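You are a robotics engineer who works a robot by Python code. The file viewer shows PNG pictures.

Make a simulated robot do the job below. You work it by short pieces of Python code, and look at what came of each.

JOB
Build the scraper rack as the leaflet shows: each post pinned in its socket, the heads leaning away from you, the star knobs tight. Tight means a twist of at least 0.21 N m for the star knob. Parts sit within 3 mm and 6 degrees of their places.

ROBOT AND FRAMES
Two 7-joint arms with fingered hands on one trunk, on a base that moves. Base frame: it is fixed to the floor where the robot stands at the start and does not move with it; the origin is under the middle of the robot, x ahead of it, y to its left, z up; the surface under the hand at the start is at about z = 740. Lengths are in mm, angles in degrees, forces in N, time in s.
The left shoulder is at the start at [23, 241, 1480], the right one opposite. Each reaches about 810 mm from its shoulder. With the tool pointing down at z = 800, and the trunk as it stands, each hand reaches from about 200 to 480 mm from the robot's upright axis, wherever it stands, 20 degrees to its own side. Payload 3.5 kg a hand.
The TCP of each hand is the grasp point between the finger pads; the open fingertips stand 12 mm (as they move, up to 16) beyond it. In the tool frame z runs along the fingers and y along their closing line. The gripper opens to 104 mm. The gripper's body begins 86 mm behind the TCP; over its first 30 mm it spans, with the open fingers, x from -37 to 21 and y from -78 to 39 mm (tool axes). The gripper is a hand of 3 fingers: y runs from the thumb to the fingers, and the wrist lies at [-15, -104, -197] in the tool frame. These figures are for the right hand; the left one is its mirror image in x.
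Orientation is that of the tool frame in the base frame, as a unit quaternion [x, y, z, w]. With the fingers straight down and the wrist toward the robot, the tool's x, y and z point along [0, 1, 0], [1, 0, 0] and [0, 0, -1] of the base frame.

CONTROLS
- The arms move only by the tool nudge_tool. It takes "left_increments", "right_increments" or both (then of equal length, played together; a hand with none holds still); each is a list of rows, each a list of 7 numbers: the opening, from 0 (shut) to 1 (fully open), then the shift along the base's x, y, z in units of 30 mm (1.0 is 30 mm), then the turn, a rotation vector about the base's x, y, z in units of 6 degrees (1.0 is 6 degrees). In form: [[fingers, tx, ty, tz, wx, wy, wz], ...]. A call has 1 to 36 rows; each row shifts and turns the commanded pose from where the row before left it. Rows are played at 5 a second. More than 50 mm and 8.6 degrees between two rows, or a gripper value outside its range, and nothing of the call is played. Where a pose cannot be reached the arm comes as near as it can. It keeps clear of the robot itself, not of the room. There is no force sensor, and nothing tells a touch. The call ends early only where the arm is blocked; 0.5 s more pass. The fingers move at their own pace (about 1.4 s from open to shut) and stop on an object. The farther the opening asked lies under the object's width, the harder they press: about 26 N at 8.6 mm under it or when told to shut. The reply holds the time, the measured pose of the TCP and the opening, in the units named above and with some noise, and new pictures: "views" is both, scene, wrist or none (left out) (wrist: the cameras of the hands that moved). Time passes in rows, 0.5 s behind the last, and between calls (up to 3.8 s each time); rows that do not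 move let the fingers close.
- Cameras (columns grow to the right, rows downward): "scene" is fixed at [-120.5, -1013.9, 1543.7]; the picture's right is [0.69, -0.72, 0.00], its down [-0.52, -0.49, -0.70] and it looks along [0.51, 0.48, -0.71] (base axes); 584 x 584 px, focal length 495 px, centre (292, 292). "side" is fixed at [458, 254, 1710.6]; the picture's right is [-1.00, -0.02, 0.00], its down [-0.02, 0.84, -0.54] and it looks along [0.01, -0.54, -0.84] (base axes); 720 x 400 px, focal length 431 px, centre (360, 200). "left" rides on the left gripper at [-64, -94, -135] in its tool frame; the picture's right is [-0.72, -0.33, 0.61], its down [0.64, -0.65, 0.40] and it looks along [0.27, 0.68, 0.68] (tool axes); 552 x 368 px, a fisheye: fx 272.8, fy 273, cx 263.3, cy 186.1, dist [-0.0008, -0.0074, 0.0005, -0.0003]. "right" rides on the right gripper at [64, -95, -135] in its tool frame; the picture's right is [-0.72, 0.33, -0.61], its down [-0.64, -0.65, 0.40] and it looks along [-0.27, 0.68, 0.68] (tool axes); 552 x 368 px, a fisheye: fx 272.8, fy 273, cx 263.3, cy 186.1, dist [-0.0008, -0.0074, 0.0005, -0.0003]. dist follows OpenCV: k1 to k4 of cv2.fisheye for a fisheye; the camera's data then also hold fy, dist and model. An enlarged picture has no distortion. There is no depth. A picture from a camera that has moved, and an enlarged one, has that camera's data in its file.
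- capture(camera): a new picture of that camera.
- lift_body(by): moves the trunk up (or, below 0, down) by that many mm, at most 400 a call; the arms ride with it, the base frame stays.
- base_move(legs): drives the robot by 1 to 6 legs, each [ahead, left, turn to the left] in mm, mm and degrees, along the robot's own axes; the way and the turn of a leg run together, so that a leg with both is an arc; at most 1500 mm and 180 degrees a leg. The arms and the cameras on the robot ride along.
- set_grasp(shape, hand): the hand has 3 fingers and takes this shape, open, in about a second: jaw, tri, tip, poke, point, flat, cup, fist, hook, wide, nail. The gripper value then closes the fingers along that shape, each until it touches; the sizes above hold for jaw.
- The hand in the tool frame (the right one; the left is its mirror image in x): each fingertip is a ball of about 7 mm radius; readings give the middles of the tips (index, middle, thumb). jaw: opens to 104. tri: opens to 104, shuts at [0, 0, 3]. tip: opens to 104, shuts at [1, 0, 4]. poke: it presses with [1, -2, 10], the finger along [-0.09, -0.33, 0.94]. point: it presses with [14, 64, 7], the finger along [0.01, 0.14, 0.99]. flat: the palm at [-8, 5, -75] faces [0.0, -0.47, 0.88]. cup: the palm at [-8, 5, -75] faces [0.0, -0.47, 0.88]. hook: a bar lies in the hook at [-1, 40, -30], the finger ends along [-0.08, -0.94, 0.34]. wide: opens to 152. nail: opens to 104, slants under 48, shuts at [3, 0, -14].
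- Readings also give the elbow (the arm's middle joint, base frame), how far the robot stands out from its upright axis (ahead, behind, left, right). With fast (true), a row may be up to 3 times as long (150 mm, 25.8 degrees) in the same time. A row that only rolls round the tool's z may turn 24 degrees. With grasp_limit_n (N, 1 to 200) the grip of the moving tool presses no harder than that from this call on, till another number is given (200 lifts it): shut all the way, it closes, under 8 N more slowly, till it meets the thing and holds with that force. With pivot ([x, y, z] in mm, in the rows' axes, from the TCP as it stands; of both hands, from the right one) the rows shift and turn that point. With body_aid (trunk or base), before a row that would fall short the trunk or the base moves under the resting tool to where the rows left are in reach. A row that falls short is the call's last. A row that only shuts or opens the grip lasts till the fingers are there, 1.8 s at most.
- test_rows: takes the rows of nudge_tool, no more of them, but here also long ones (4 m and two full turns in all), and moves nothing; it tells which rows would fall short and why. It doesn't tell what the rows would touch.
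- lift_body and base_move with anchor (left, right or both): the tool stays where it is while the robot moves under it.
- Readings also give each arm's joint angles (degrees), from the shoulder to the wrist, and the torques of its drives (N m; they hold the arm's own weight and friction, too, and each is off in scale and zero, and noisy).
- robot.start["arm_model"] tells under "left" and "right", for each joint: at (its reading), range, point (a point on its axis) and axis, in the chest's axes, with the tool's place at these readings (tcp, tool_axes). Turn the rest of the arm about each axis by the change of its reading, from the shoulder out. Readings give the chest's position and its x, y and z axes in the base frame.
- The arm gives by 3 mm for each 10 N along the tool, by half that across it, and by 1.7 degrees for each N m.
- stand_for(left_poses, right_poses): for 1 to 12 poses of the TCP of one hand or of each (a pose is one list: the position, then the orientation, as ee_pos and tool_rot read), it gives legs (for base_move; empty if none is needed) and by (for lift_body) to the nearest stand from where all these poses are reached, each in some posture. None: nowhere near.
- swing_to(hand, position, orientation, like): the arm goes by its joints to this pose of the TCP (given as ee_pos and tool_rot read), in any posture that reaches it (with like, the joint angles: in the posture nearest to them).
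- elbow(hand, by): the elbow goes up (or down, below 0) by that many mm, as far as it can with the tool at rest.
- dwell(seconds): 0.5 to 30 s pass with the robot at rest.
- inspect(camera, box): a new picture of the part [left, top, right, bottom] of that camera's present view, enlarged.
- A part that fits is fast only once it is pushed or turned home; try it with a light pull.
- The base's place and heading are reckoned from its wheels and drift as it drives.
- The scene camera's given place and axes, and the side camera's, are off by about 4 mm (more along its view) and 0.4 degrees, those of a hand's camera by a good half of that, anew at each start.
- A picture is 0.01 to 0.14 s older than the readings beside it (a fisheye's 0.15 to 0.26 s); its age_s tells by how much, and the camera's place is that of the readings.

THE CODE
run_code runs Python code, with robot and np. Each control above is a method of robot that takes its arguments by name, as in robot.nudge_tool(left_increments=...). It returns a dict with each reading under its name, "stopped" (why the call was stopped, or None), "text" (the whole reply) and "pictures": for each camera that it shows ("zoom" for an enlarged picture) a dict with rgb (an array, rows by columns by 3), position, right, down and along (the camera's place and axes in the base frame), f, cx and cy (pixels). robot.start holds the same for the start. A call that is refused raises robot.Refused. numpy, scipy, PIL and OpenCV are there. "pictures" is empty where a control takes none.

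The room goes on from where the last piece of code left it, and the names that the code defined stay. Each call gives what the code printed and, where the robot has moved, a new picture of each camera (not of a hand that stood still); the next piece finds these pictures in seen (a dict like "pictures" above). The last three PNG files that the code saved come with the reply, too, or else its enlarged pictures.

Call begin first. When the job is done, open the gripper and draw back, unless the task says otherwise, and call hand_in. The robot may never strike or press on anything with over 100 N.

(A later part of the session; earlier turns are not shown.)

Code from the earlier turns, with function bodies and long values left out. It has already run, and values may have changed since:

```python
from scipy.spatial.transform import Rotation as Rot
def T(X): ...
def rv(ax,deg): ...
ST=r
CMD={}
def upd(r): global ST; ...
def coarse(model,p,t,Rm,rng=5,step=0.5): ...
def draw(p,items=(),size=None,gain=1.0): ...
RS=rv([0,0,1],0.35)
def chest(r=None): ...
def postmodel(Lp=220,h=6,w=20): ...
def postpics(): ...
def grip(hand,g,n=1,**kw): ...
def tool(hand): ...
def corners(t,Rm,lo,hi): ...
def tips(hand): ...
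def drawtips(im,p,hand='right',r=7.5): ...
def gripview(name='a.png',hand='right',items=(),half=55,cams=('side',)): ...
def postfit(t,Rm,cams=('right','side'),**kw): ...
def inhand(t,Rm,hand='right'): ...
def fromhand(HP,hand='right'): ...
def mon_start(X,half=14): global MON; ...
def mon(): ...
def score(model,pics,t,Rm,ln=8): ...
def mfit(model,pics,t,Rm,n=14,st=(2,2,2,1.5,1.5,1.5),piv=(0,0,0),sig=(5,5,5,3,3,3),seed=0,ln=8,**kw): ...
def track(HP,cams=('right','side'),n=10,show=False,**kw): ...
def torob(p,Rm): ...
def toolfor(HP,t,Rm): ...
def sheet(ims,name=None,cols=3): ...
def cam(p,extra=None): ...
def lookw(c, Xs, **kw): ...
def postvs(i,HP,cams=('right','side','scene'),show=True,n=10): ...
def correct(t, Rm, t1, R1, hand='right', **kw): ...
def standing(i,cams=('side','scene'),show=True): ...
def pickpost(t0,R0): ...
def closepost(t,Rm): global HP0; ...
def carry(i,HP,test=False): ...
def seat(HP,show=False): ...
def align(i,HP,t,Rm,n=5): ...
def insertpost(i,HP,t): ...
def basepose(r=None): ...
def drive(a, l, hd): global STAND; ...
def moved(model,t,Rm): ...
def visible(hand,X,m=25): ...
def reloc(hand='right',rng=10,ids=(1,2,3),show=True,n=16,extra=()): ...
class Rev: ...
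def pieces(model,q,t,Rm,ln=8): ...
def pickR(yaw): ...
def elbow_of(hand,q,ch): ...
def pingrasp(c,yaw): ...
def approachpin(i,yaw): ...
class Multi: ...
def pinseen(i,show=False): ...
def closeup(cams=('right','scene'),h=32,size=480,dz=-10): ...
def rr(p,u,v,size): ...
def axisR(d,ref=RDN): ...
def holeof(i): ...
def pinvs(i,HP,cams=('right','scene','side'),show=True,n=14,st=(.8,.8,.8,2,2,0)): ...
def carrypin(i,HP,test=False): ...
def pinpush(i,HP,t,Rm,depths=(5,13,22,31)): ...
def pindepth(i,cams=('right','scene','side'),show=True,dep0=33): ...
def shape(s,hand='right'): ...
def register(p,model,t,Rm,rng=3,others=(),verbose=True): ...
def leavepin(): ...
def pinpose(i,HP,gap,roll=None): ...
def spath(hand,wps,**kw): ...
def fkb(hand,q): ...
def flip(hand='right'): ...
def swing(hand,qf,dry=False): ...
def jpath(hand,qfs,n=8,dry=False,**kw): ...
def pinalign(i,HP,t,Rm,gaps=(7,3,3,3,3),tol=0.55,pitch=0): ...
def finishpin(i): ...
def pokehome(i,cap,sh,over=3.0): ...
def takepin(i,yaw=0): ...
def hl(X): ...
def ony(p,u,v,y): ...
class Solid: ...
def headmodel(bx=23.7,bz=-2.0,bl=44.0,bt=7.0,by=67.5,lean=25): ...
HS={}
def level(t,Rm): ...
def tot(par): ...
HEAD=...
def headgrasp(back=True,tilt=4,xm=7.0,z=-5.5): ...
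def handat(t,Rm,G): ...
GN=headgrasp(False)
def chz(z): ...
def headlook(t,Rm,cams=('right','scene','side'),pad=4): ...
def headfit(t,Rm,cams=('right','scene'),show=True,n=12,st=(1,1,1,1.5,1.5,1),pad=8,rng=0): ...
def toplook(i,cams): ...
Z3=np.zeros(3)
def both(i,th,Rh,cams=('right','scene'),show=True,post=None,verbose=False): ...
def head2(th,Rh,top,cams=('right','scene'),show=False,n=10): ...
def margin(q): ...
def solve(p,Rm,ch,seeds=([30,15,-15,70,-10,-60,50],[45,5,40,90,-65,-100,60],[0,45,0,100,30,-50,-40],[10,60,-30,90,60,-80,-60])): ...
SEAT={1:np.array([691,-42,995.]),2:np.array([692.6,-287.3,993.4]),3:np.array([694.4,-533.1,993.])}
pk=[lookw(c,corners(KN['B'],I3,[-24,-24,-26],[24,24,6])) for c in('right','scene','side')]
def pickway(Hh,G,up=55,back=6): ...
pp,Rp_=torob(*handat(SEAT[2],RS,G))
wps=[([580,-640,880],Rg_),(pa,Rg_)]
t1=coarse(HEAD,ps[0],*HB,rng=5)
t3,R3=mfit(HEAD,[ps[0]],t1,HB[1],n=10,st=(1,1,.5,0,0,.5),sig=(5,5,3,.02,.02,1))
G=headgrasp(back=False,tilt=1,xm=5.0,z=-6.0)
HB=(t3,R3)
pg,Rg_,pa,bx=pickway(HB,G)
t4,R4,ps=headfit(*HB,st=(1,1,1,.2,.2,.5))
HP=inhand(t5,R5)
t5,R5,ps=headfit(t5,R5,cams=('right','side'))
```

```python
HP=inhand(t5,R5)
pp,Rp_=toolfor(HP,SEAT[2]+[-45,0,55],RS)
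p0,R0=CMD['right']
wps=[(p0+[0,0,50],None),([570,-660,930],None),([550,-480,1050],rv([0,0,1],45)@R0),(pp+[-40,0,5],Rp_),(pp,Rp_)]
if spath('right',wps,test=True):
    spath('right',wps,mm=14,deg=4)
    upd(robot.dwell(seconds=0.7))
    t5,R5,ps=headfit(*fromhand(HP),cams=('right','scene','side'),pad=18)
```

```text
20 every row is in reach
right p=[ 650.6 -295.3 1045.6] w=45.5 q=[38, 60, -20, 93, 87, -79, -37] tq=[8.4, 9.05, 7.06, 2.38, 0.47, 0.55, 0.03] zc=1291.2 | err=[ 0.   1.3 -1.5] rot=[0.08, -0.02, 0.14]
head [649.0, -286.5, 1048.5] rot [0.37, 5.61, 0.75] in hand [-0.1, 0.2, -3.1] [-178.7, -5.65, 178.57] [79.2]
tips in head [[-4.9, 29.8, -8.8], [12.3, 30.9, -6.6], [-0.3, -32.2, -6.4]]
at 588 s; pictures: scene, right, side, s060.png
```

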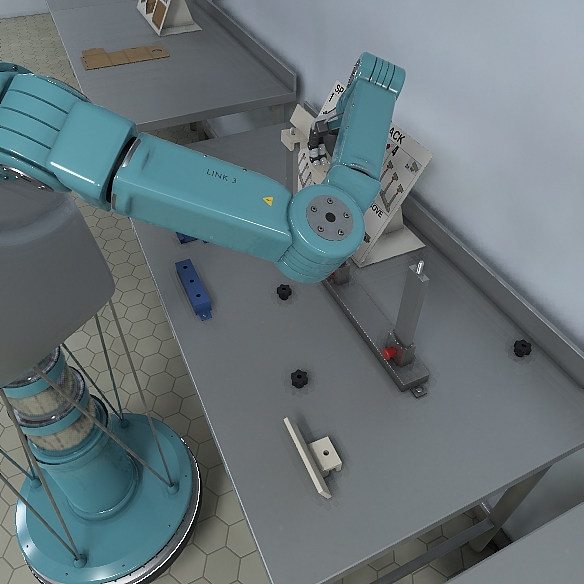

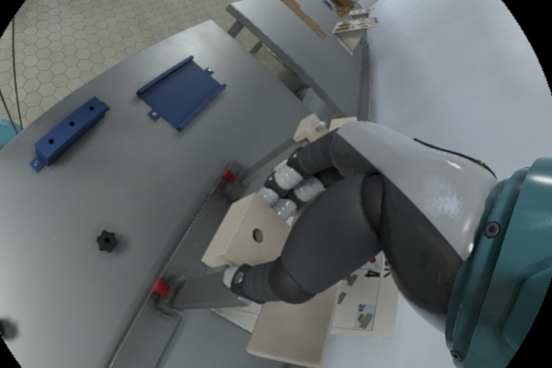

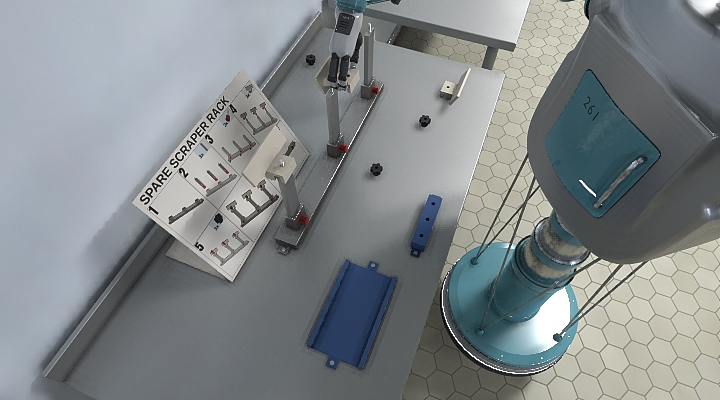

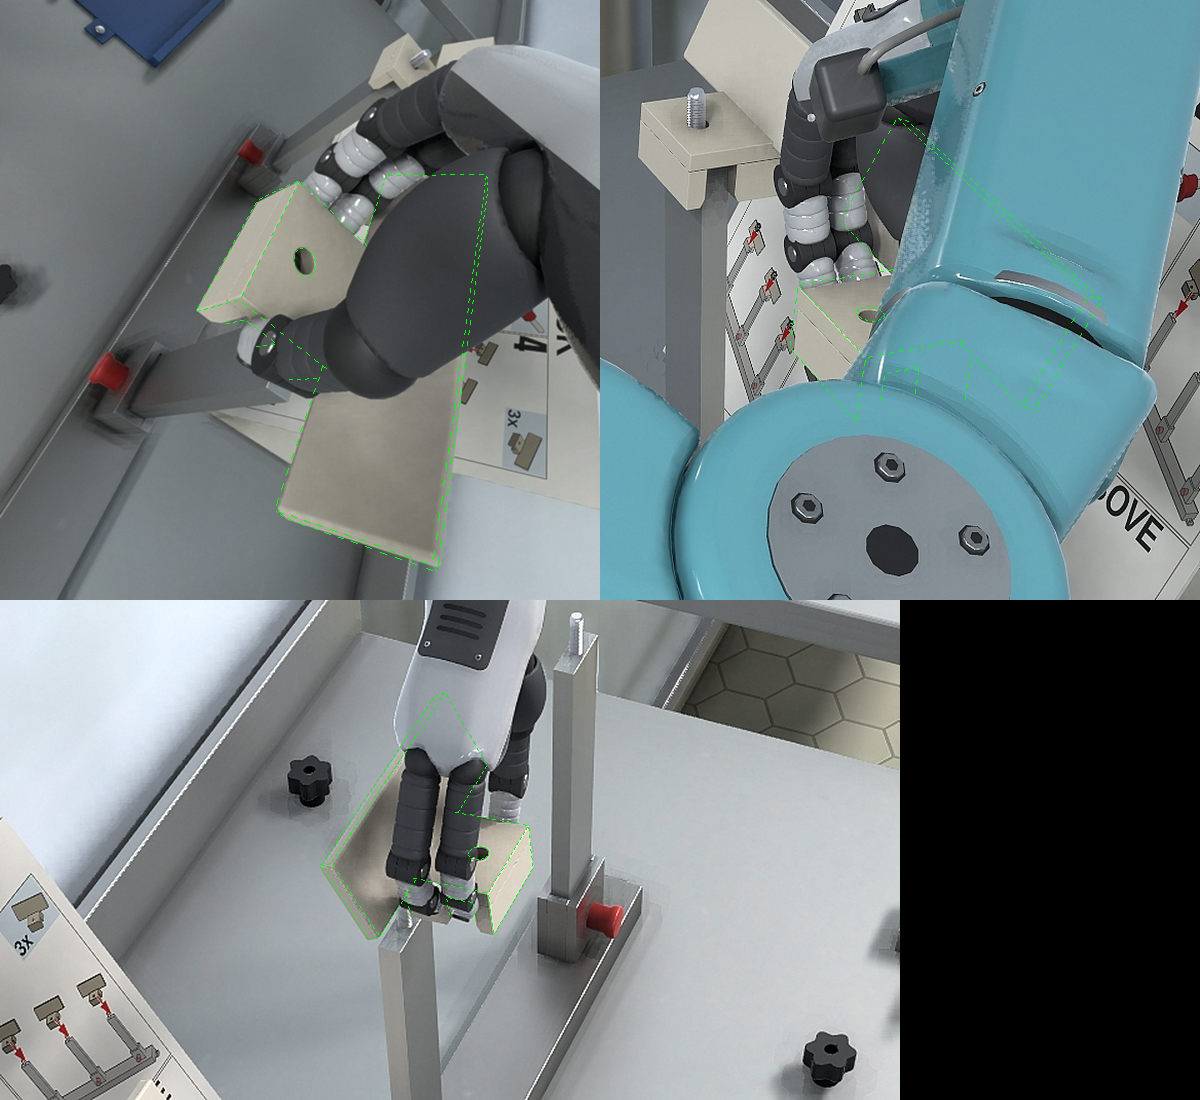

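```python
HP=inhand(t5,R5); print('elbow',T(np.array(ST['right_elbow'])) if 'right_elbow' in ST else [k for k in ST])
correct(t5,R5,SEAT[2]+[25,0,56],RS,mm=9,deg=2)
upd(robot.dwell(seconds=0.5))
th,Rh,tq,Rq=both(2,*fromhand(HP),cams=('right','side'),verbose=True)
HP=inhand(th,Rh); print(np.round(HP[0],1),np.round(Rot.from_matrix(HP[1]).as_euler('xyz',degrees=True),1))
```

```text
elbow [ 473.9 -590.5 1174.3]
right p=[ 719.5 -296.6 1046. ] w=45.6 q=[49, 54, -24, 77, 81, -80, -48] tq=[10.54, 7.38, 6.29, 2.87, 0.44, 0.49, 0.03] zc=1291.2 | err=[ 0.1  1.2 -2.1] rot=[-0.11, 0.25, -0.38]
fit t [691.97, -286.13, 765.83] rot [0.11, 0.06, 0.43] shift [-0.01, -0.07, 0.1, 0.01, 0.01, 0.11] [('right', 29, 59, 0.13), ('side', 30, 60, 0.07)]
fit t [717.96, -286.83, 1048.66] rot [-0.98, -0.73, -0.48] shift [0.07, 0.09, -0.04, 0.13, -0.12, 0.15] [('right', 49, 110, 0.13), ('side', 54, 110, 0.07)]
post top [692.19, -286.54, 985.83] head [717.96, -286.83, 1048.66] rel [25.77, -0.29, 62.84] rot [-0.98, -0.74, -0.83] tcp [717.75, -287.36, 1045.67]
[-0.5  0.5 -3. ] [-179.5   -4.4  179. ]
at 591 s; pictures: scene, right, side, s061.png
```

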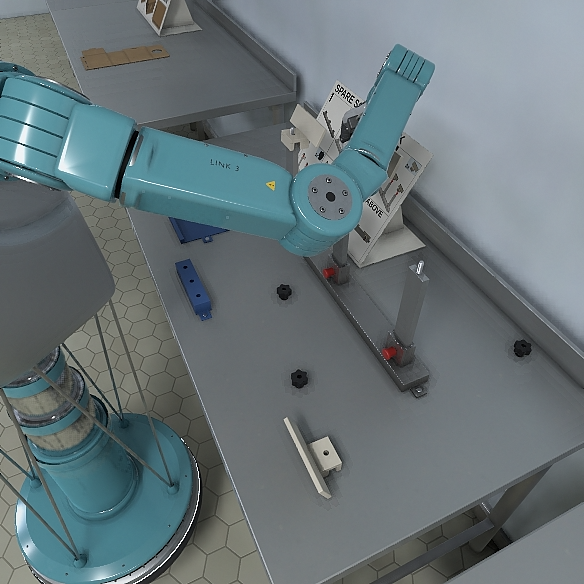

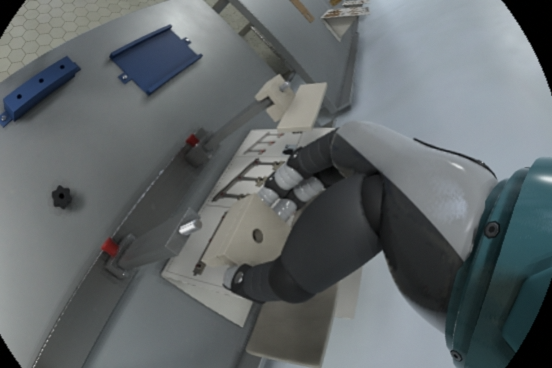

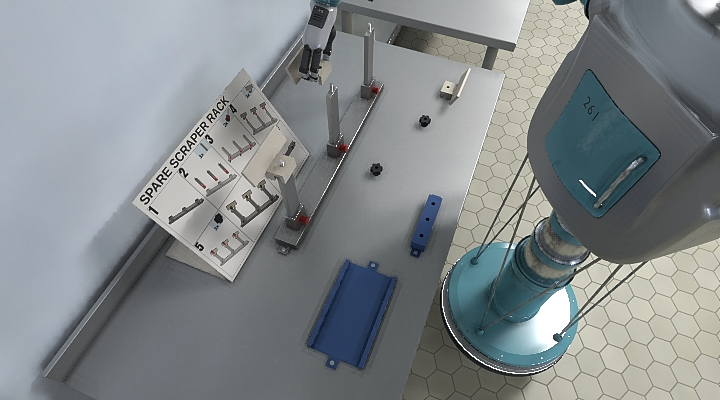

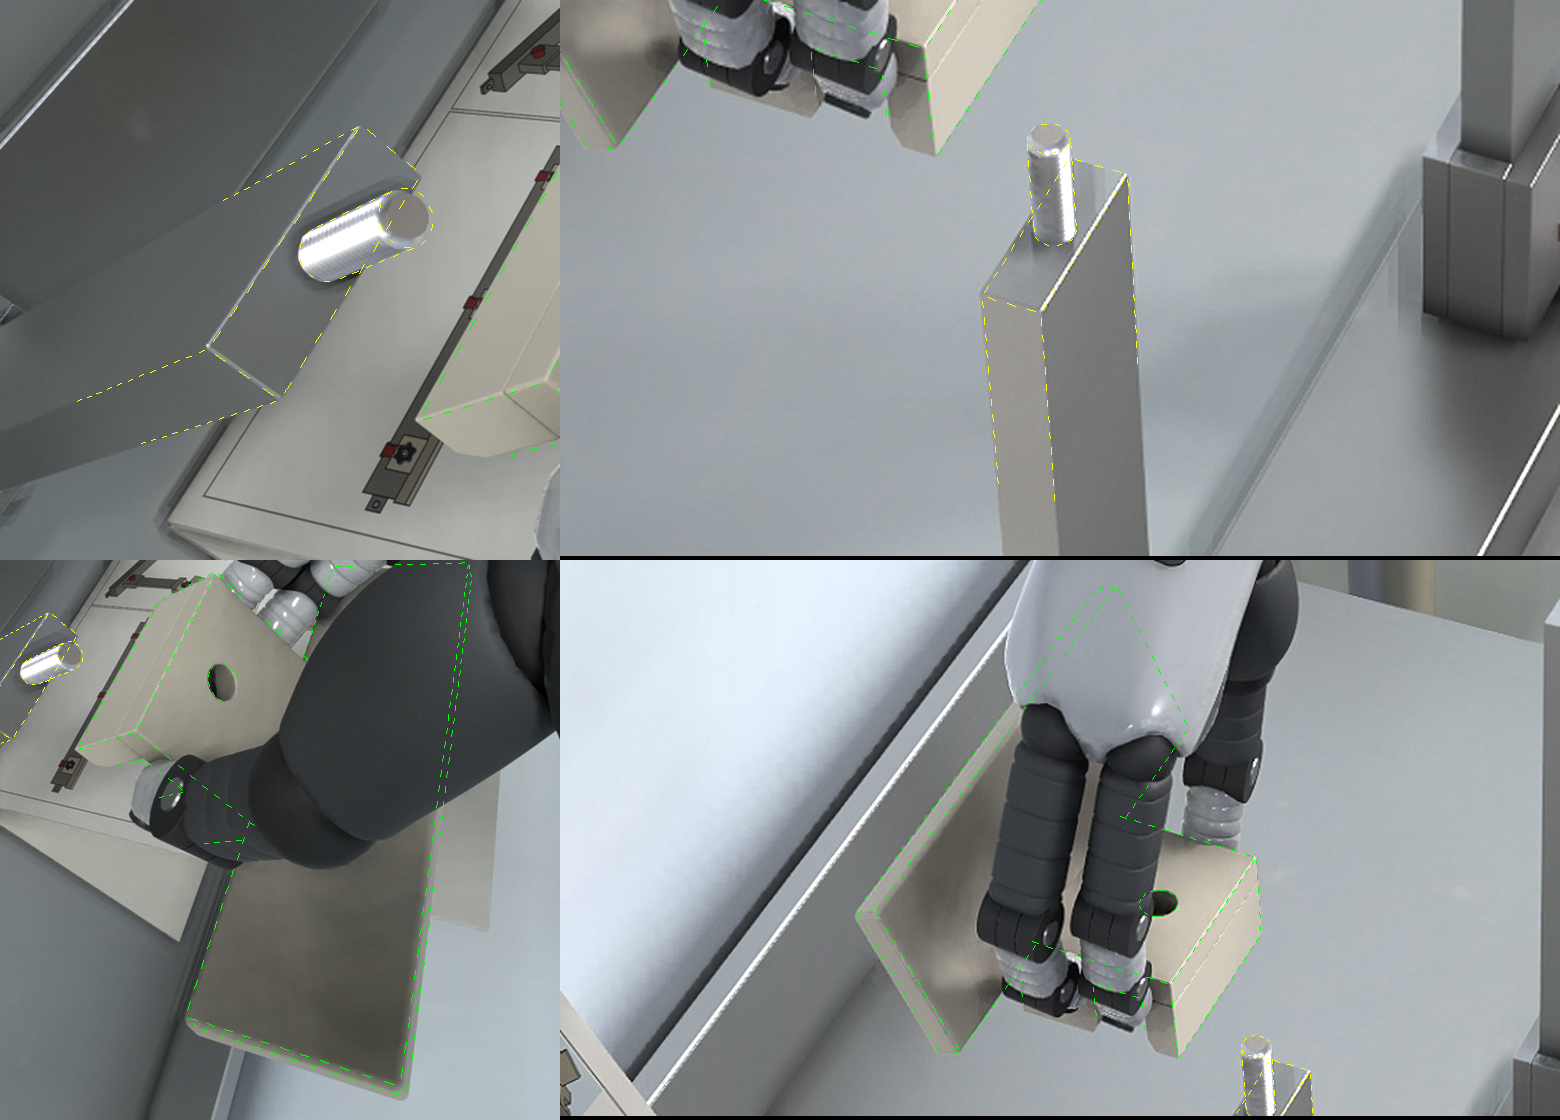

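```python
TOPP=tq+Rq@[0,0,220]; CM=('right','side')
def headstep(z,mm,show=False,level=True,d=(0,0)):
    global th,Rh,HP
    correct(th,Rh,TOPP+[d[0],d[1],z],RS if level else Rh,mm=mm,deg=1.5)
    upd(robot.dwell(seconds=0.5))
    th,Rh,HP=head2(*fromhand(HP),TOPP,cams=CM,show=show)
    return th-TOPP
e=headstep(60,6)
if np.linalg.norm(e[:2])<2.8:
    e=headstep(37.5,4)
    if np.linalg.norm(e[:2])>1.0: e=headstep(37,2)
    if np.linalg.norm(e[:2])<1.3:
        e=headstep(28,2,show=True,level=False)
        ph=lookw('right',corners(th,Rh,[-12,-12,-5],[12,12,5])); draw(ph,size=400,gain=1.6).save('hole.png')
```

```text
right p=[ 694.4 -297.7 1044.5] w=45.6 q=[42, 57, -21, 84, 84, -78, -45] tq=[9.96, 7.83, 6.41, 2.38, 0.4, 0.43, 0.05] zc=1291.2 | err=[ 0.7 -0.4 -0.7] rot=[0.01, 0.2, -0.11]
rel [-1.02, -0.02, 60.82] rot [-0.41, -0.89, -0.06] in hand [1.5, 1.9, -2.0] [179.9, -3.7, 179.2] [76.0, 87.0]
right p=[ 694.5 -296.6 1020.4] w=45.6 q=[40, 56, -21, 82, 84, -76, -48] tq=[10.03, 8.12, 6.95, 2.51, 0.6, 0.41, -0.03] zc=1291.2 | err=[-0.1  0.6 -1.5] rot=[-0.12, 0.29, -0.04]
rel [0.92, -1.06, 36.29] rot [0.59, 1.25, 0.58] in hand [-0.2, -0.2, -1.6] [-179.3, -4.9, 178.7] [79.0, 88.0]
right p=[ 694.8 -295.9 1020.4] w=45.6 q=[40, 56, -22, 84, 83, -75, -46] tq=[9.99, 8.8, 6.83, 2.47, 0.57, 0.41, -0.03] zc=1291.2 | err=[ 1.   0.3 -2.2] rot=[-0.07, 0.15, 0.15]
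rel [0.8, 0.12, 37.18] rot [-0.46, -0.83, 0.1] in hand [0.1, 0.6, -2.8] [-179.8, -4.2, 178.8] [75.0, 85.0]
right p=[ 693.6 -296.7 1012.4] w=45.6 q=[39, 56, -21, 84, 83, -74, -47] tq=[9.15, 8.26, 6.83, 2.56, 0.51, 0.54, 0.0] zc=1291.2 | err=[ 0.6 -0.3 -1. ] rot=[-0.07, 0.15, 0.15]
rel [-0.85, -0.91, 27.65] rot [-0.03, -0.08, -0.61] in hand [0.6, 0.1, -1.3] [-179.5, -4.9, 179.5] [79.0, 82.0]
at 599 s; pictures: scene, right, side, s062.png, hole.png
```

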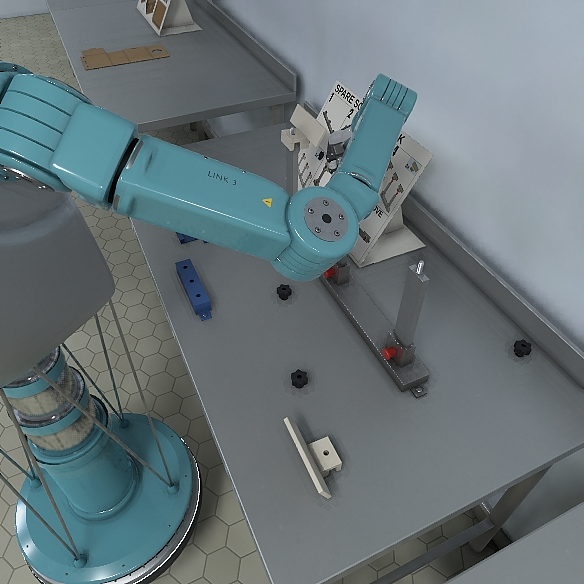

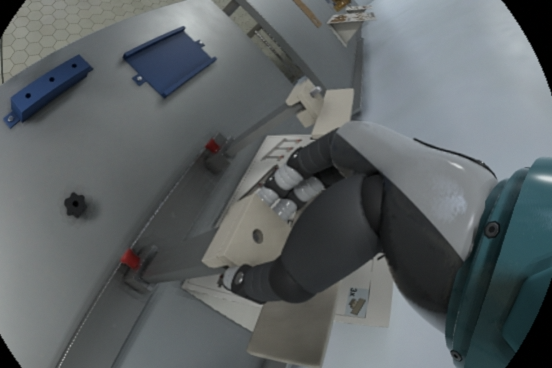

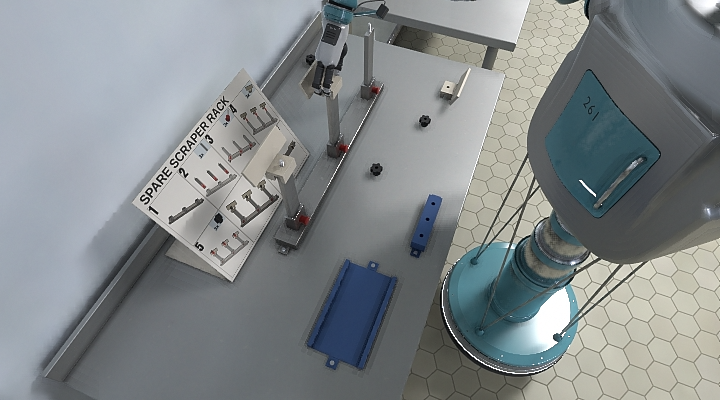

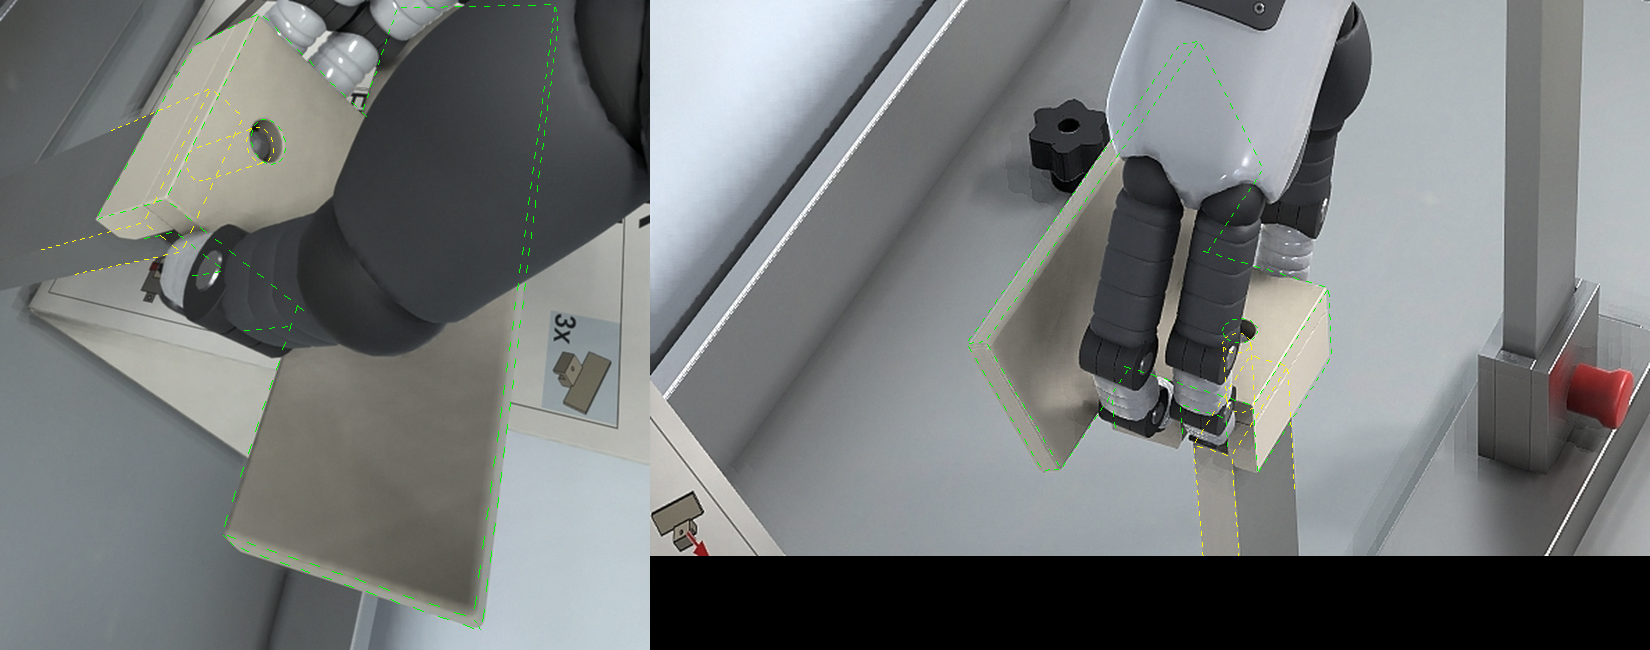

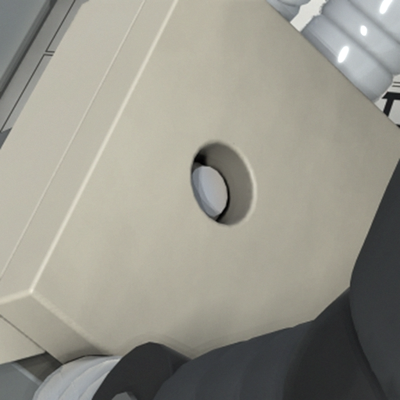

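```python
e=headstep(19,2)
if e[2]<21.5:
    e=headstep(8,2)
    if e[2]<10.5:
        spath('right',[(CMD['right'][0]+[0,0,-1.0-max(0,e[2]-8)],None)],mm=1.5)
        th,Rh,HP=head2(*fromhand(HP),TOPP,cams=CM)
        for w in (48,56,68): grip('right',w/104,n=2)
        spath('right',[(CMD['right'][0]+[-4,0,3],None),(CMD['right'][0]+[-12,0,55],None)],mm=6)
        upd(robot.dwell(seconds=0.5))
        th,Rh,_=head2(th,Rh,TOPP,cams=CM,show=True)
```

```text
right p=[ 695.1 -295.2 1004.6] w=45.6 q=[39, 56, -22, 82, 83, -74, -48] tq=[9.08, 8.21, 6.5, 2.51, 0.5, 0.55, -0.03] zc=1291.2 | err=[ 1.3  0.2 -0.2] rot=[-0.12, 0.07, 0.01]
rel [0.54, 0.37, 19.88] rot [-0.71, -0.97, -0.07] in hand [0.8, 0.1, -1.5] [179.9, -4.0, 179.4] [75.0, 82.0]
right p=[ 693.1 -294.2  991.9] w=45.6 q=[38, 55, -22, 81, 83, -73, -50] tq=[8.94, 9.18, 6.68, 2.99, 0.57, 0.46, -0.01] zc=1291.2 | err=[-0.1  1.6 -1. ] rot=[-0.33, 0.12, -0.04]
rel [-0.32, -0.54, 7.7] rot [0.44, 0.78, 0.04] in hand [-0.4, -1.7, -1.7] [-179.5, -4.8, 179.4] [78.0, 80.0]
right p=[ 693.3 -294.3  991.6] w=45.6 q=[38, 55, -22, 81, 83, -73, -50] tq=[8.41, 8.21, 5.64, 2.5, 0.4, 0.23, 0.02] zc=1291.3 | err=[ 0.   1.5 -0.3] rot=[-0.31, 0.01, -0.04]
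rel [-0.25, -0.49, 7.59] rot [-0.04, -0.04, -0.39] in hand [-0.3, -1.7, -2.0] [-180.0, -4.1, 179.8] [75.0, 78.0]
right p=[ 693.3 -294.3  991.4] w=49.2 q=[38, 55, -22, 81, 83, -73, -50] tq=[8.07, 8.34, 5.77, 2.4, 0.37, 0.32, 0.0] zc=1291.2 | err=[ 0.   1.5 -0.5] rot=[-0.42, -0.01, -0.04]
right p=[ 692.9 -294.7  991.8] w=57.3 q=[38, 55, -22, 81, 83, -73, -50] tq=[9.23, 8.47, 6.25, 2.71, 0.47, 0.38, 0.03] zc=1291.2 | err=[-0.4  1.1 -0.1] rot=[-0.33, 0.12, -0.04]
right p=[ 693.  -294.7  992. ] w=67.3 q=[38, 55, -22, 81, 83, -73, -50] tq=[9.04, 8.64, 6.28, 2.65, 0.47, 0.37, 0.01] zc=1291.2 | err=[-0.3  1.1  0.1] rot=[-0.31, 0.01, -0.04]
right p=[ 682.  -295.6 1045. ] w=67.3 q=[41, 58, -20, 87, 85, -78, -43] tq=[9.21, 8.68, 6.51, 2.31, 0.45, 0.37, 0.06] zc=1291.2 | err=[ 0.7  0.1 -1.9] rot=[-0.33, 0.12, -0.04]
rel [2.67, 0.01, 8.82] rot [-0.1, 4.42, -0.43] in hand [-10.6, 0.4, 51.1] [-179.9, -8.5, 179.8] [74.0, 93.0]
at 610 s; pictures: scene, right, side, s063.png
```

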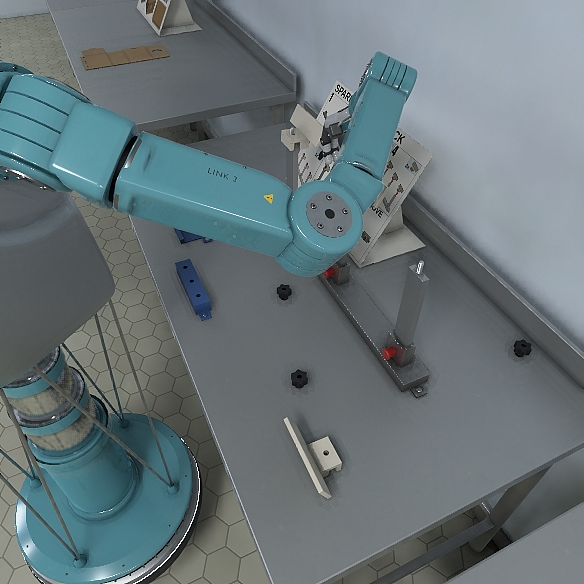

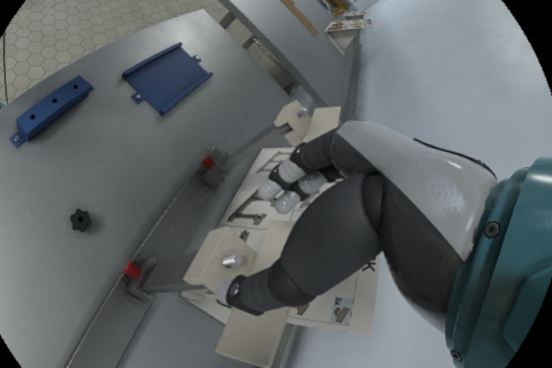

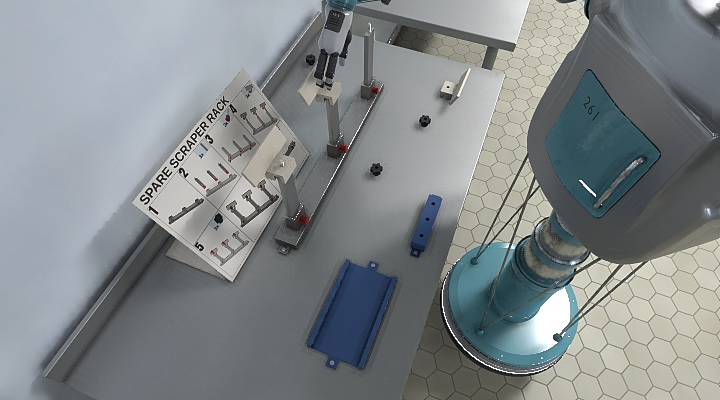

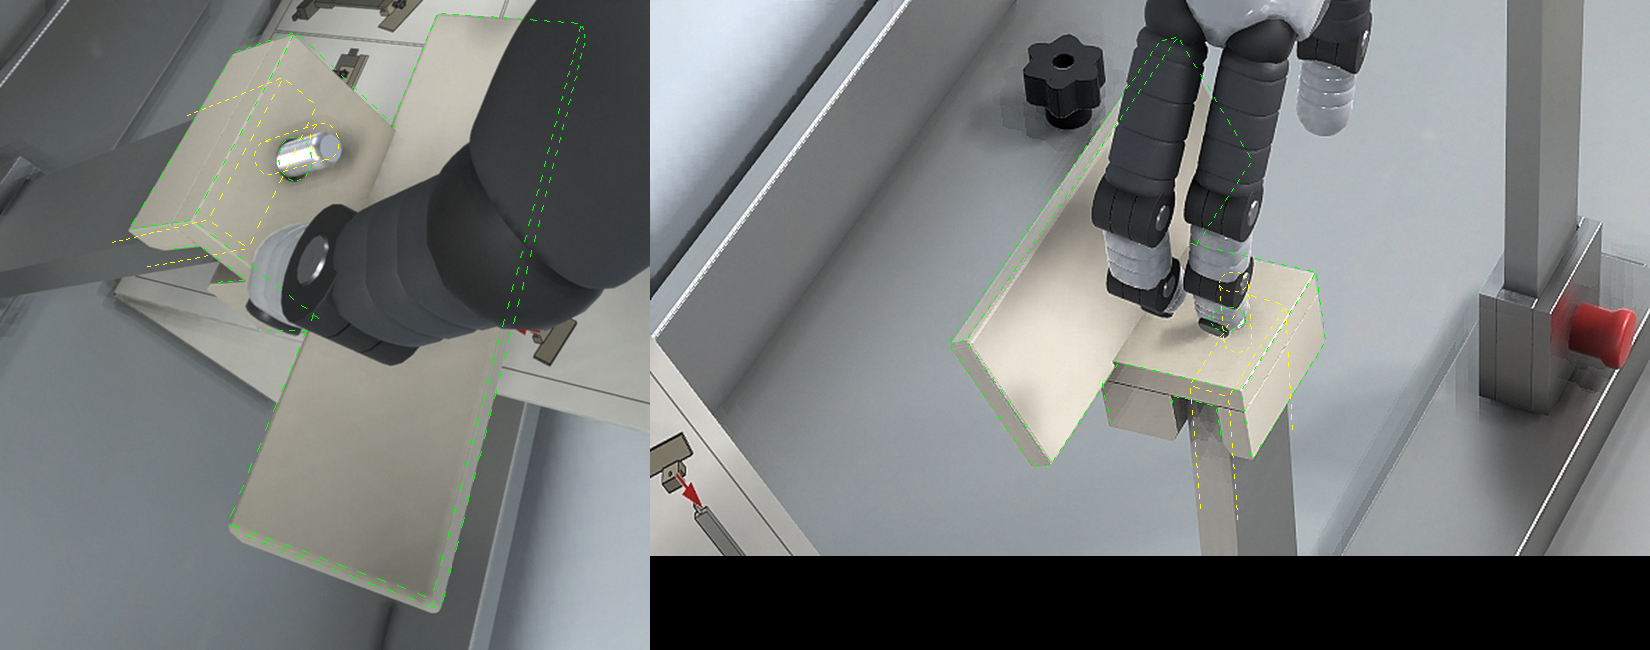

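```python
HA=HS['A']; G=headgrasp(back=True,tilt=0,xm=5.0,z=-6.0)
pg,Rg_,pa,bx=pickway(HA,G)
pp,Rp_=torob(*handat(SEAT[3],RS,G))
p0,R0=CMD['right']
wps=[(p0+[-60,0,10],None),([570,-380,1020],None),([520,-600,900],Rg_),(pa,Rg_)]
carry=[(pg+[0,0,60],None),([530,-600,900],rv([0,0,1],-70)@Rg_),([560,-540,980],rv([0,0,1],-130)@Rg_),(pp+[-100,0,55],Rp_),(pp+[-48,0,55],Rp_)]
spath('right',wps,test=True)
spath('right',wps,mm=16)
upd(robot.dwell(seconds=0.5))
spath('right',[(pg,None)]+carry,test=True)
ps=headlook(*HA,cams=('right','side'))
t1=coarse(HEAD,ps[0],*HA,rng=5)
t3,R3=mfit(HEAD,[ps[0]],t1,HA[1],n=10,st=(1,1,.5,0,0,.5),sig=(5,5,3,.02,.02,1))
print(t3-HA[0], inhand(t3,R3)[0])
sheet([draw(ps[0],[(HEAD,t3,R3)],size=500,gain=1.4),draw(ps[1],[(HEAD,*HA)],size=800)],cols=2)
```

```text
15 every row is in reach
right p=[ 471.9 -661.3  818.4] w=67.1 q=[-42, 37, 46, 77, 96, -80, -107] tq=[-3.52, 8.23, 5.6, 2.5, 0.5, -0.12, 0.04] zc=1293.3 | err=[0.7 1.  0.2] rot=[0.13, -0.09, -0.31]
30 every row is in reach
fit t [470.36, -654.96, 766.59] rot [-0.0, -0.02, 178.92] shift [-0.0, 0.05, -0.17, 0.0, 0.0, -0.01] [('right', 57, 99, 0.06)]
[-2.6 -0.6  1.4] [ 2.  -1.7 51.9]
at 618 s; pictures: scene, right, side, s064.png
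```

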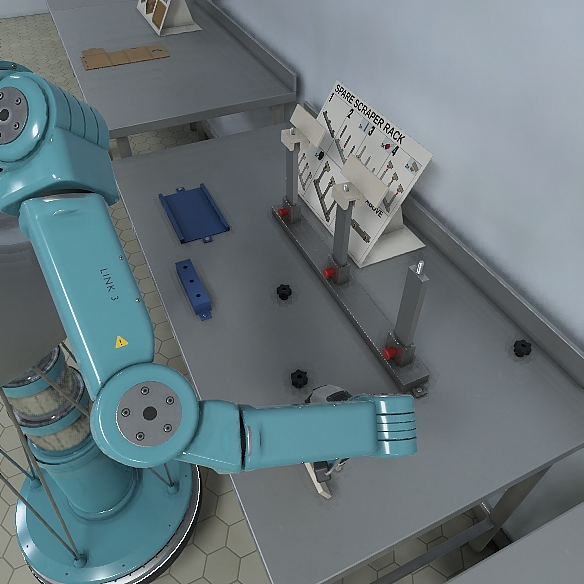

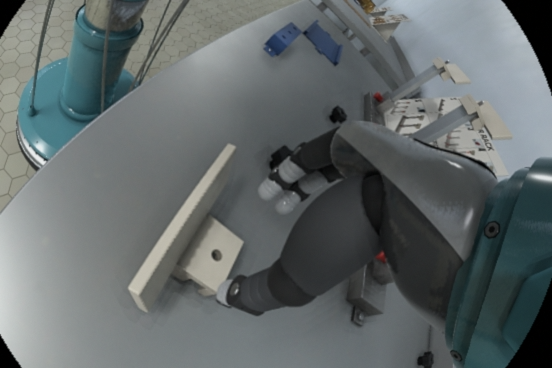

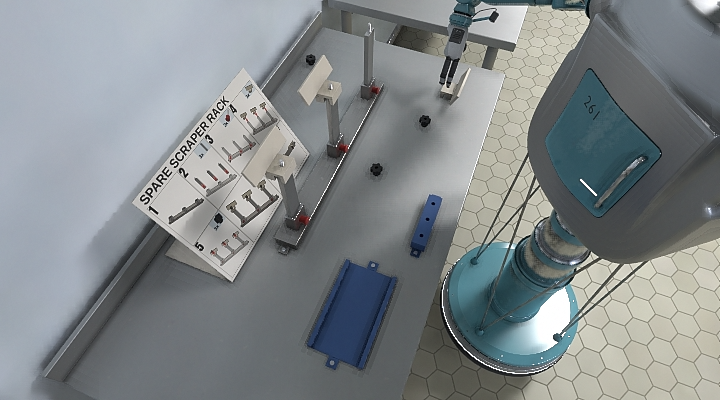

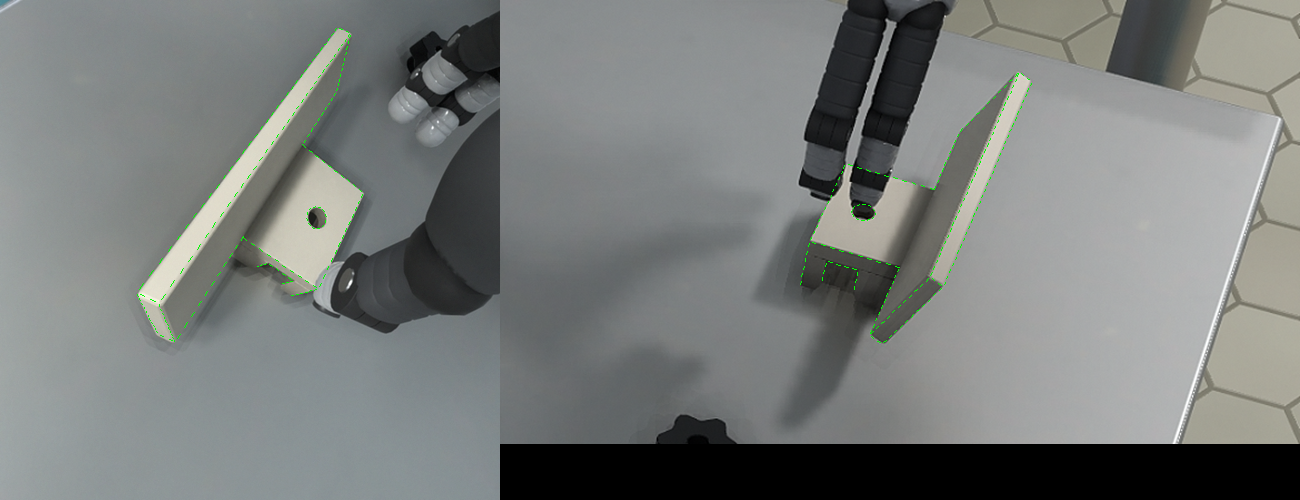

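```python
HA=(t3,R3)
pg,Rg_,pa,bx=pickway(HA,G)
spath('right',[(pg-4*bx+[0,0,6],Rg_),(pg-1.0*bx,Rg_)],mm=6)
upd(robot.dwell(seconds=0.5))
t4,R4,ps=headfit(*HA,st=(1,1,1,.2,.2,.5),cams=('right','side'))
```

```text
right p=[ 465.6 -661.3  765.5] w=67.1 q=[-34, 36, 40, 66, 93, -77, -115] tq=[-2.73, 8.81, 4.77, 2.34, 0.48, -0.2, 0.07] zc=1293.3 | err=[1.9 1.5 0.9] rot=[0.12, -0.09, -0.09]
head [470.3, -654.0, 765.7] rot [-0.6, -0.73, 179.25] in hand [-4.8, -0.6, -0.3] [179.54, 0.82, -0.42] [90.5]
tips in head [[10.5, -41.9, -4.9], [-5.8, -42.0, -5.4], [4.2, 40.9, -4.2]]
at 621 s; pictures: scene, right, side, s065.png
```

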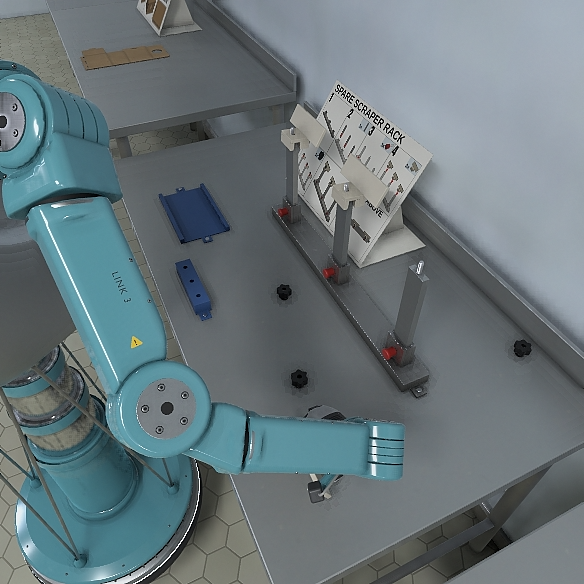

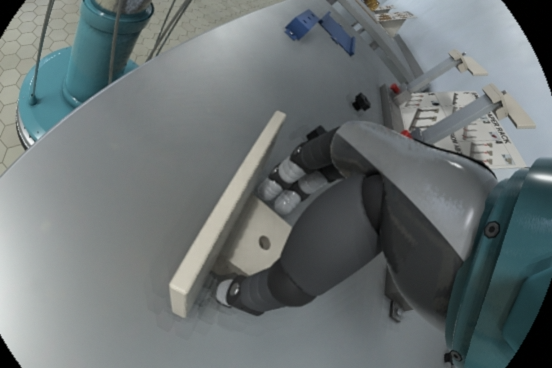

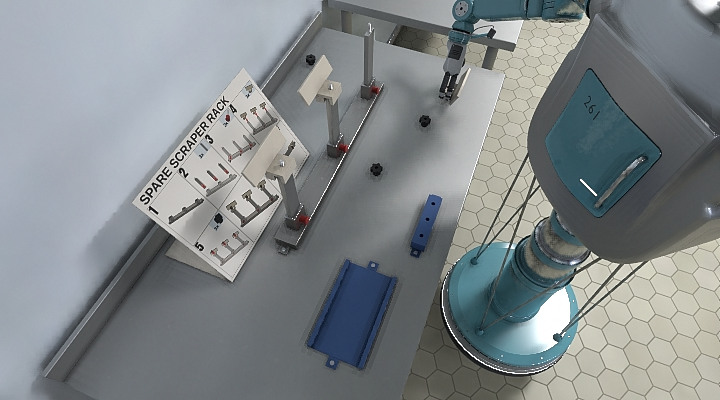

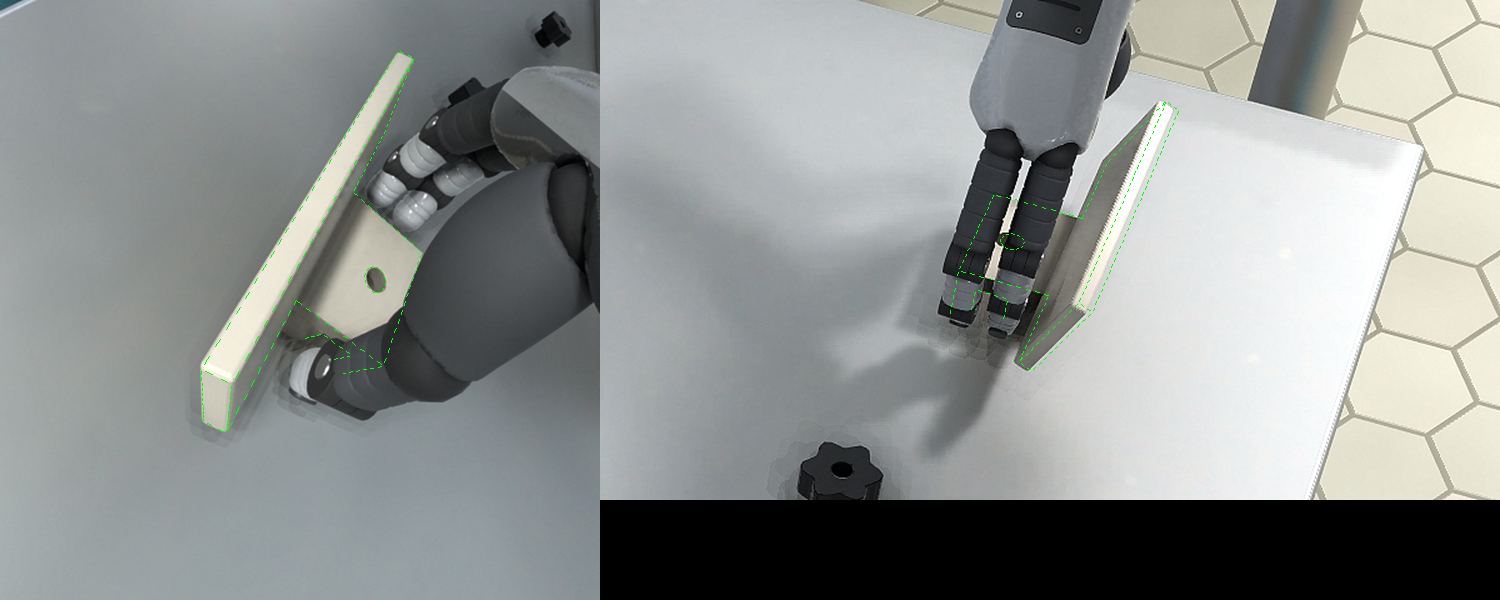

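```python
spath('right',[(CMD['right'][0]+2.3*bx+[0,-0.3,-0.8],None)],mm=3,quiet=True)
for w in (58,52,48,44,40.8): grip('right',w/104,n=2)
t5,R5,ps=headfit(t4,R4,show=False,cams=('right',))
HP=inhand(t5,R5)
spath('right',[(CMD['right'][0]+[0,0,12],None)],mm=3)
upd(robot.dwell(seconds=1))
t5,R5,ps=headfit(*fromhand(HP),show=False,cams=('right',))
upd(robot.dwell(seconds=2))
t5,R5,ps=headfit(t5,R5,cams=('right','side'))
```

```text
right p=[ 462.7 -663.5  763.8] w=58.3 q=[-35, 36, 40, 66, 93, -77, -116] tq=[-2.81, 9.49, 4.83, 2.16, 0.54, -0.25, 0.01] zc=1293.3 | err=[ 1.4 -0.5 -0. ] rot=[0.12, -0.09, -0.09]
right p=[ 462.8 -663.5  763.8] w=52.2 q=[-35, 36, 40, 66, 93, -77, -116] tq=[-2.82, 9.29, 4.83, 2.06, 0.51, -0.26, 0.01] zc=1293.3 | err=[ 1.4 -0.5 -0. ] rot=[0.12, -0.09, -0.09]
right p=[ 462.8 -663.4  764. ] w=47.8 q=[-35, 36, 40, 66, 93, -77, -116] tq=[-3.25, 9.11, 4.94, 2.27, 0.43, -0.13, 0.02] zc=1293.3 | err=[ 1.4 -0.4  0.2] rot=[0.12, -0.09, -0.09]
right p=[ 462.7 -663.5  763.8] w=46.4 q=[-35, 36, 40, 66, 93, -77, -116] tq=[-2.93, 9.47, 4.82, 2.02, 0.55, -0.25, -0.01] zc=1293.3 | err=[ 1.4 -0.5 -0. ] rot=[0.12, -0.09, -0.09]
right p=[ 462.7 -663.6  763.6] w=45.8 q=[-35, 36, 40, 66, 93, -77, -116] tq=[-2.93, 9.42, 4.79, 2.41, 0.57, -0.27, 0.05] zc=1293.3 | err=[ 1.4 -0.6 -0.2] rot=[0.12, -0.09, -0.09]
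head [471.0, -652.6, 763.7] rot [-1.15, -1.51, 179.16] in hand [-8.0, 3.3, -0.3] [178.99, 1.6, -0.33] [75.7]
tips in head [[13.6, -27.2, -4.6], [-3.1, -27.7, -4.6], [8.3, 34.3, -3.3]]
right p=[ 462.8 -662.3  775.7] w=44.8 q=[-37, 36, 41, 69, 94, -78, -114] tq=[-3.22, 9.2, 5.3, 2.43, 0.65, -0.34, 0.04] zc=1293.3 | err=[ 1.4  0.7 -0.1] rot=[0.12, -0.09, -0.09]
head [470.0, -655.6, 779.1] rot [1.46, 0.44, 178.5] in hand [-7.0, -1.1, -3.7] [-178.4, -0.35, 0.32] [85.5]
tips in head [[13.2, -31.7, -6.2], [-3.5, -32.4, -6.8], [7.1, 29.7, -7.9]]
head [470.4, -654.9, 777.9] rot [0.33, 0.57, 178.84] in hand [-7.5, -0.4, -2.5] [-179.53, -0.48, -0.01] [85.3]
tips in head [[13.4, -30.9, -5.5], [-3.3, -31.5, -6.1], [7.7, 30.6, -6.1]]
at 631 s; pictures: scene, right, side, s066.png
```

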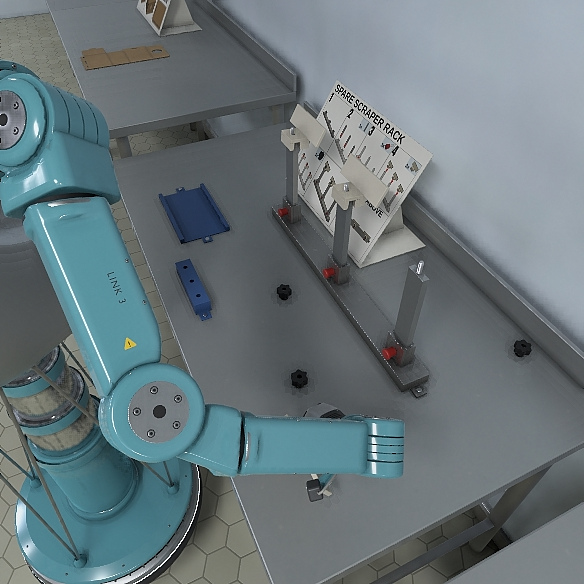

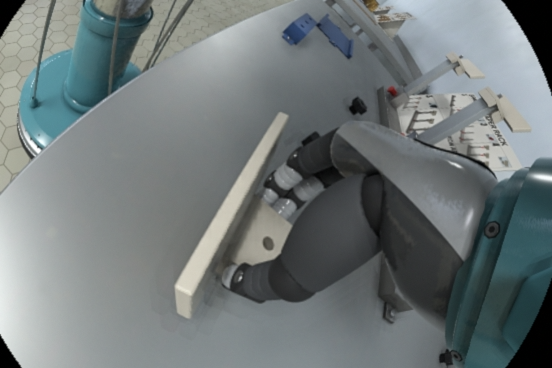

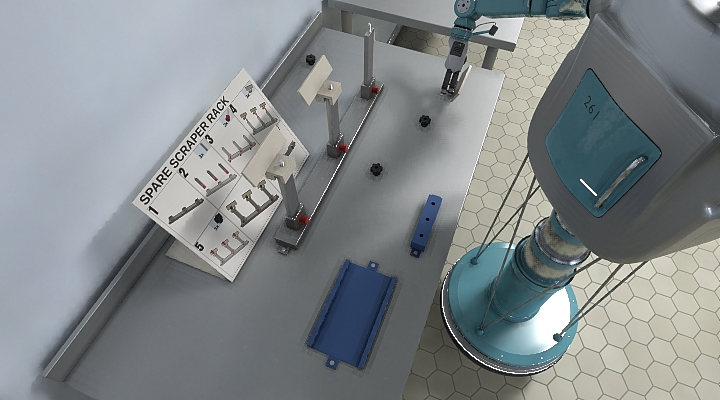

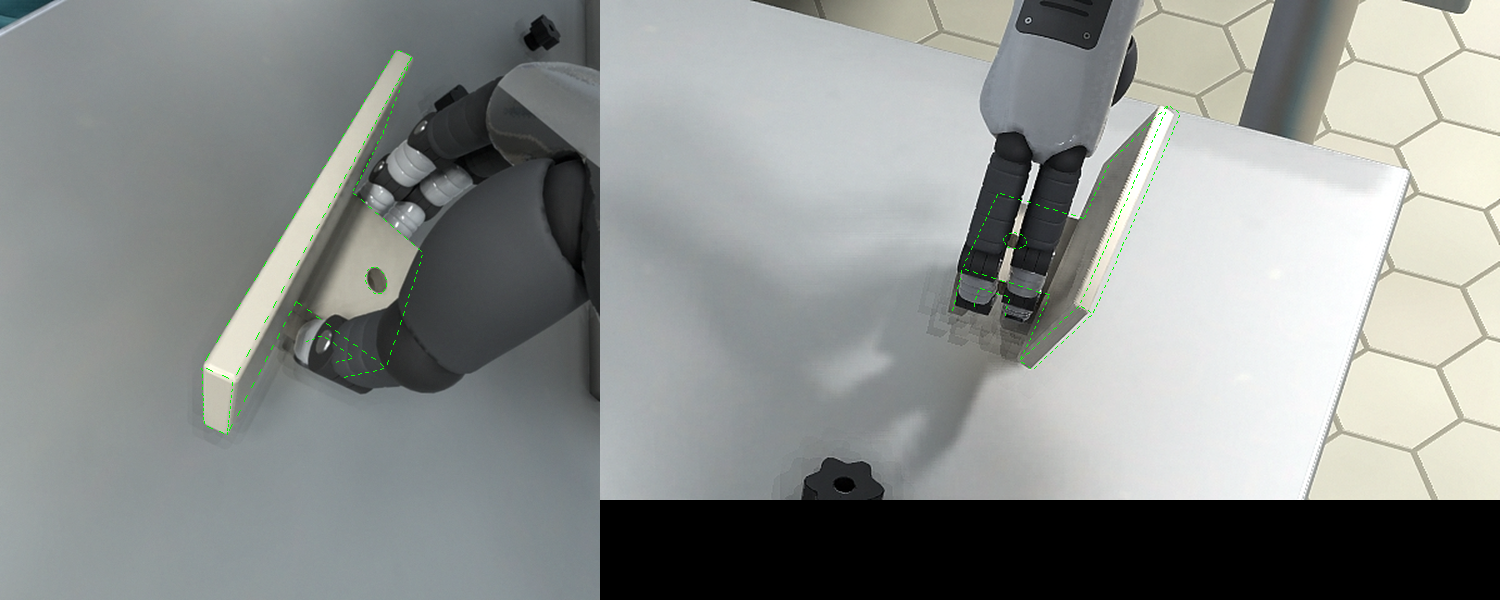

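```python
HP=inhand(t5,R5)
pp,Rp_=toolfor(HP,SEAT[3],RS); p0,R0=CMD['right']
carry=[(p0+[0,0,50],None),([530,-600,900],rv([0,0,1],-70)@R0),([560,-540,980],rv([0,0,1],-130)@R0),(pp+[-110,0,55],Rp_),(pp+[-48,0,55],Rp_)]
if spath('right',carry,test=True):
    spath('right',carry,mm=14,deg=4.5)
    upd(robot.dwell(seconds=0.7))
    t5,R5,ps=headfit(*fromhand(HP),cams=('right',),show=False)
    th,Rh,tq,Rq=both(3,t5,R5,cams=('right','scene'),verbose=True)
    HP=inhand(th,Rh); print('elbow',T(np.array(ST['right_elbow'])))
```

```text
28 every row is in reach
right p=[ 656.6 -545.  1046.3] w=45.5 q=[47, 3, 46, 101, -71, -106, 47] tq=[9.38, 4.32, -2.65, 3.8, -0.29, 0.61, -0.01] zc=1290.9 | err=[ 2.4 -2.5  0.5] rot=[-0.1, -0.21, 0.02]
head [649.0, -534.6, 1047.4] rot [-0.24, 1.88, 0.52] in hand [-7.0, -1.3, -1.5] [-179.69, -2.69, -0.3] [86.8]
tips in head [[12.9, -31.9, -4.1], [-4.6, -32.2, -5.2], [7.5, 30.1, -3.5]]
fit t [694.93, -532.49, 765.02] rot [0.08, 0.09, 0.15] shift [-0.05, -0.06, -0.05, 0.03, 0.03, -0.24] [('right', 30, 60, 0.07), ('scene', 26, 60, 0.15)]
fit t [648.74, -534.78, 1047.11] rot [-0.26, 2.04, 0.55] shift [0.02, -0.05, -0.05, 0.02, 0.04, -0.0] [('right', 51, 99, 0.1), ('scene', 60, 110, 0.12)]
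post top [695.28, -532.78, 985.02] head [648.74, -534.78, 1047.11] rel [-46.54, -2.0, 62.09] rot [-0.27, 2.04, 0.2] tcp [655.98, -535.94, 1045.97]
elbow [ 424.7 -350.4 1085.3]
at 643 s; pictures: scene, right, side, s067.png
```

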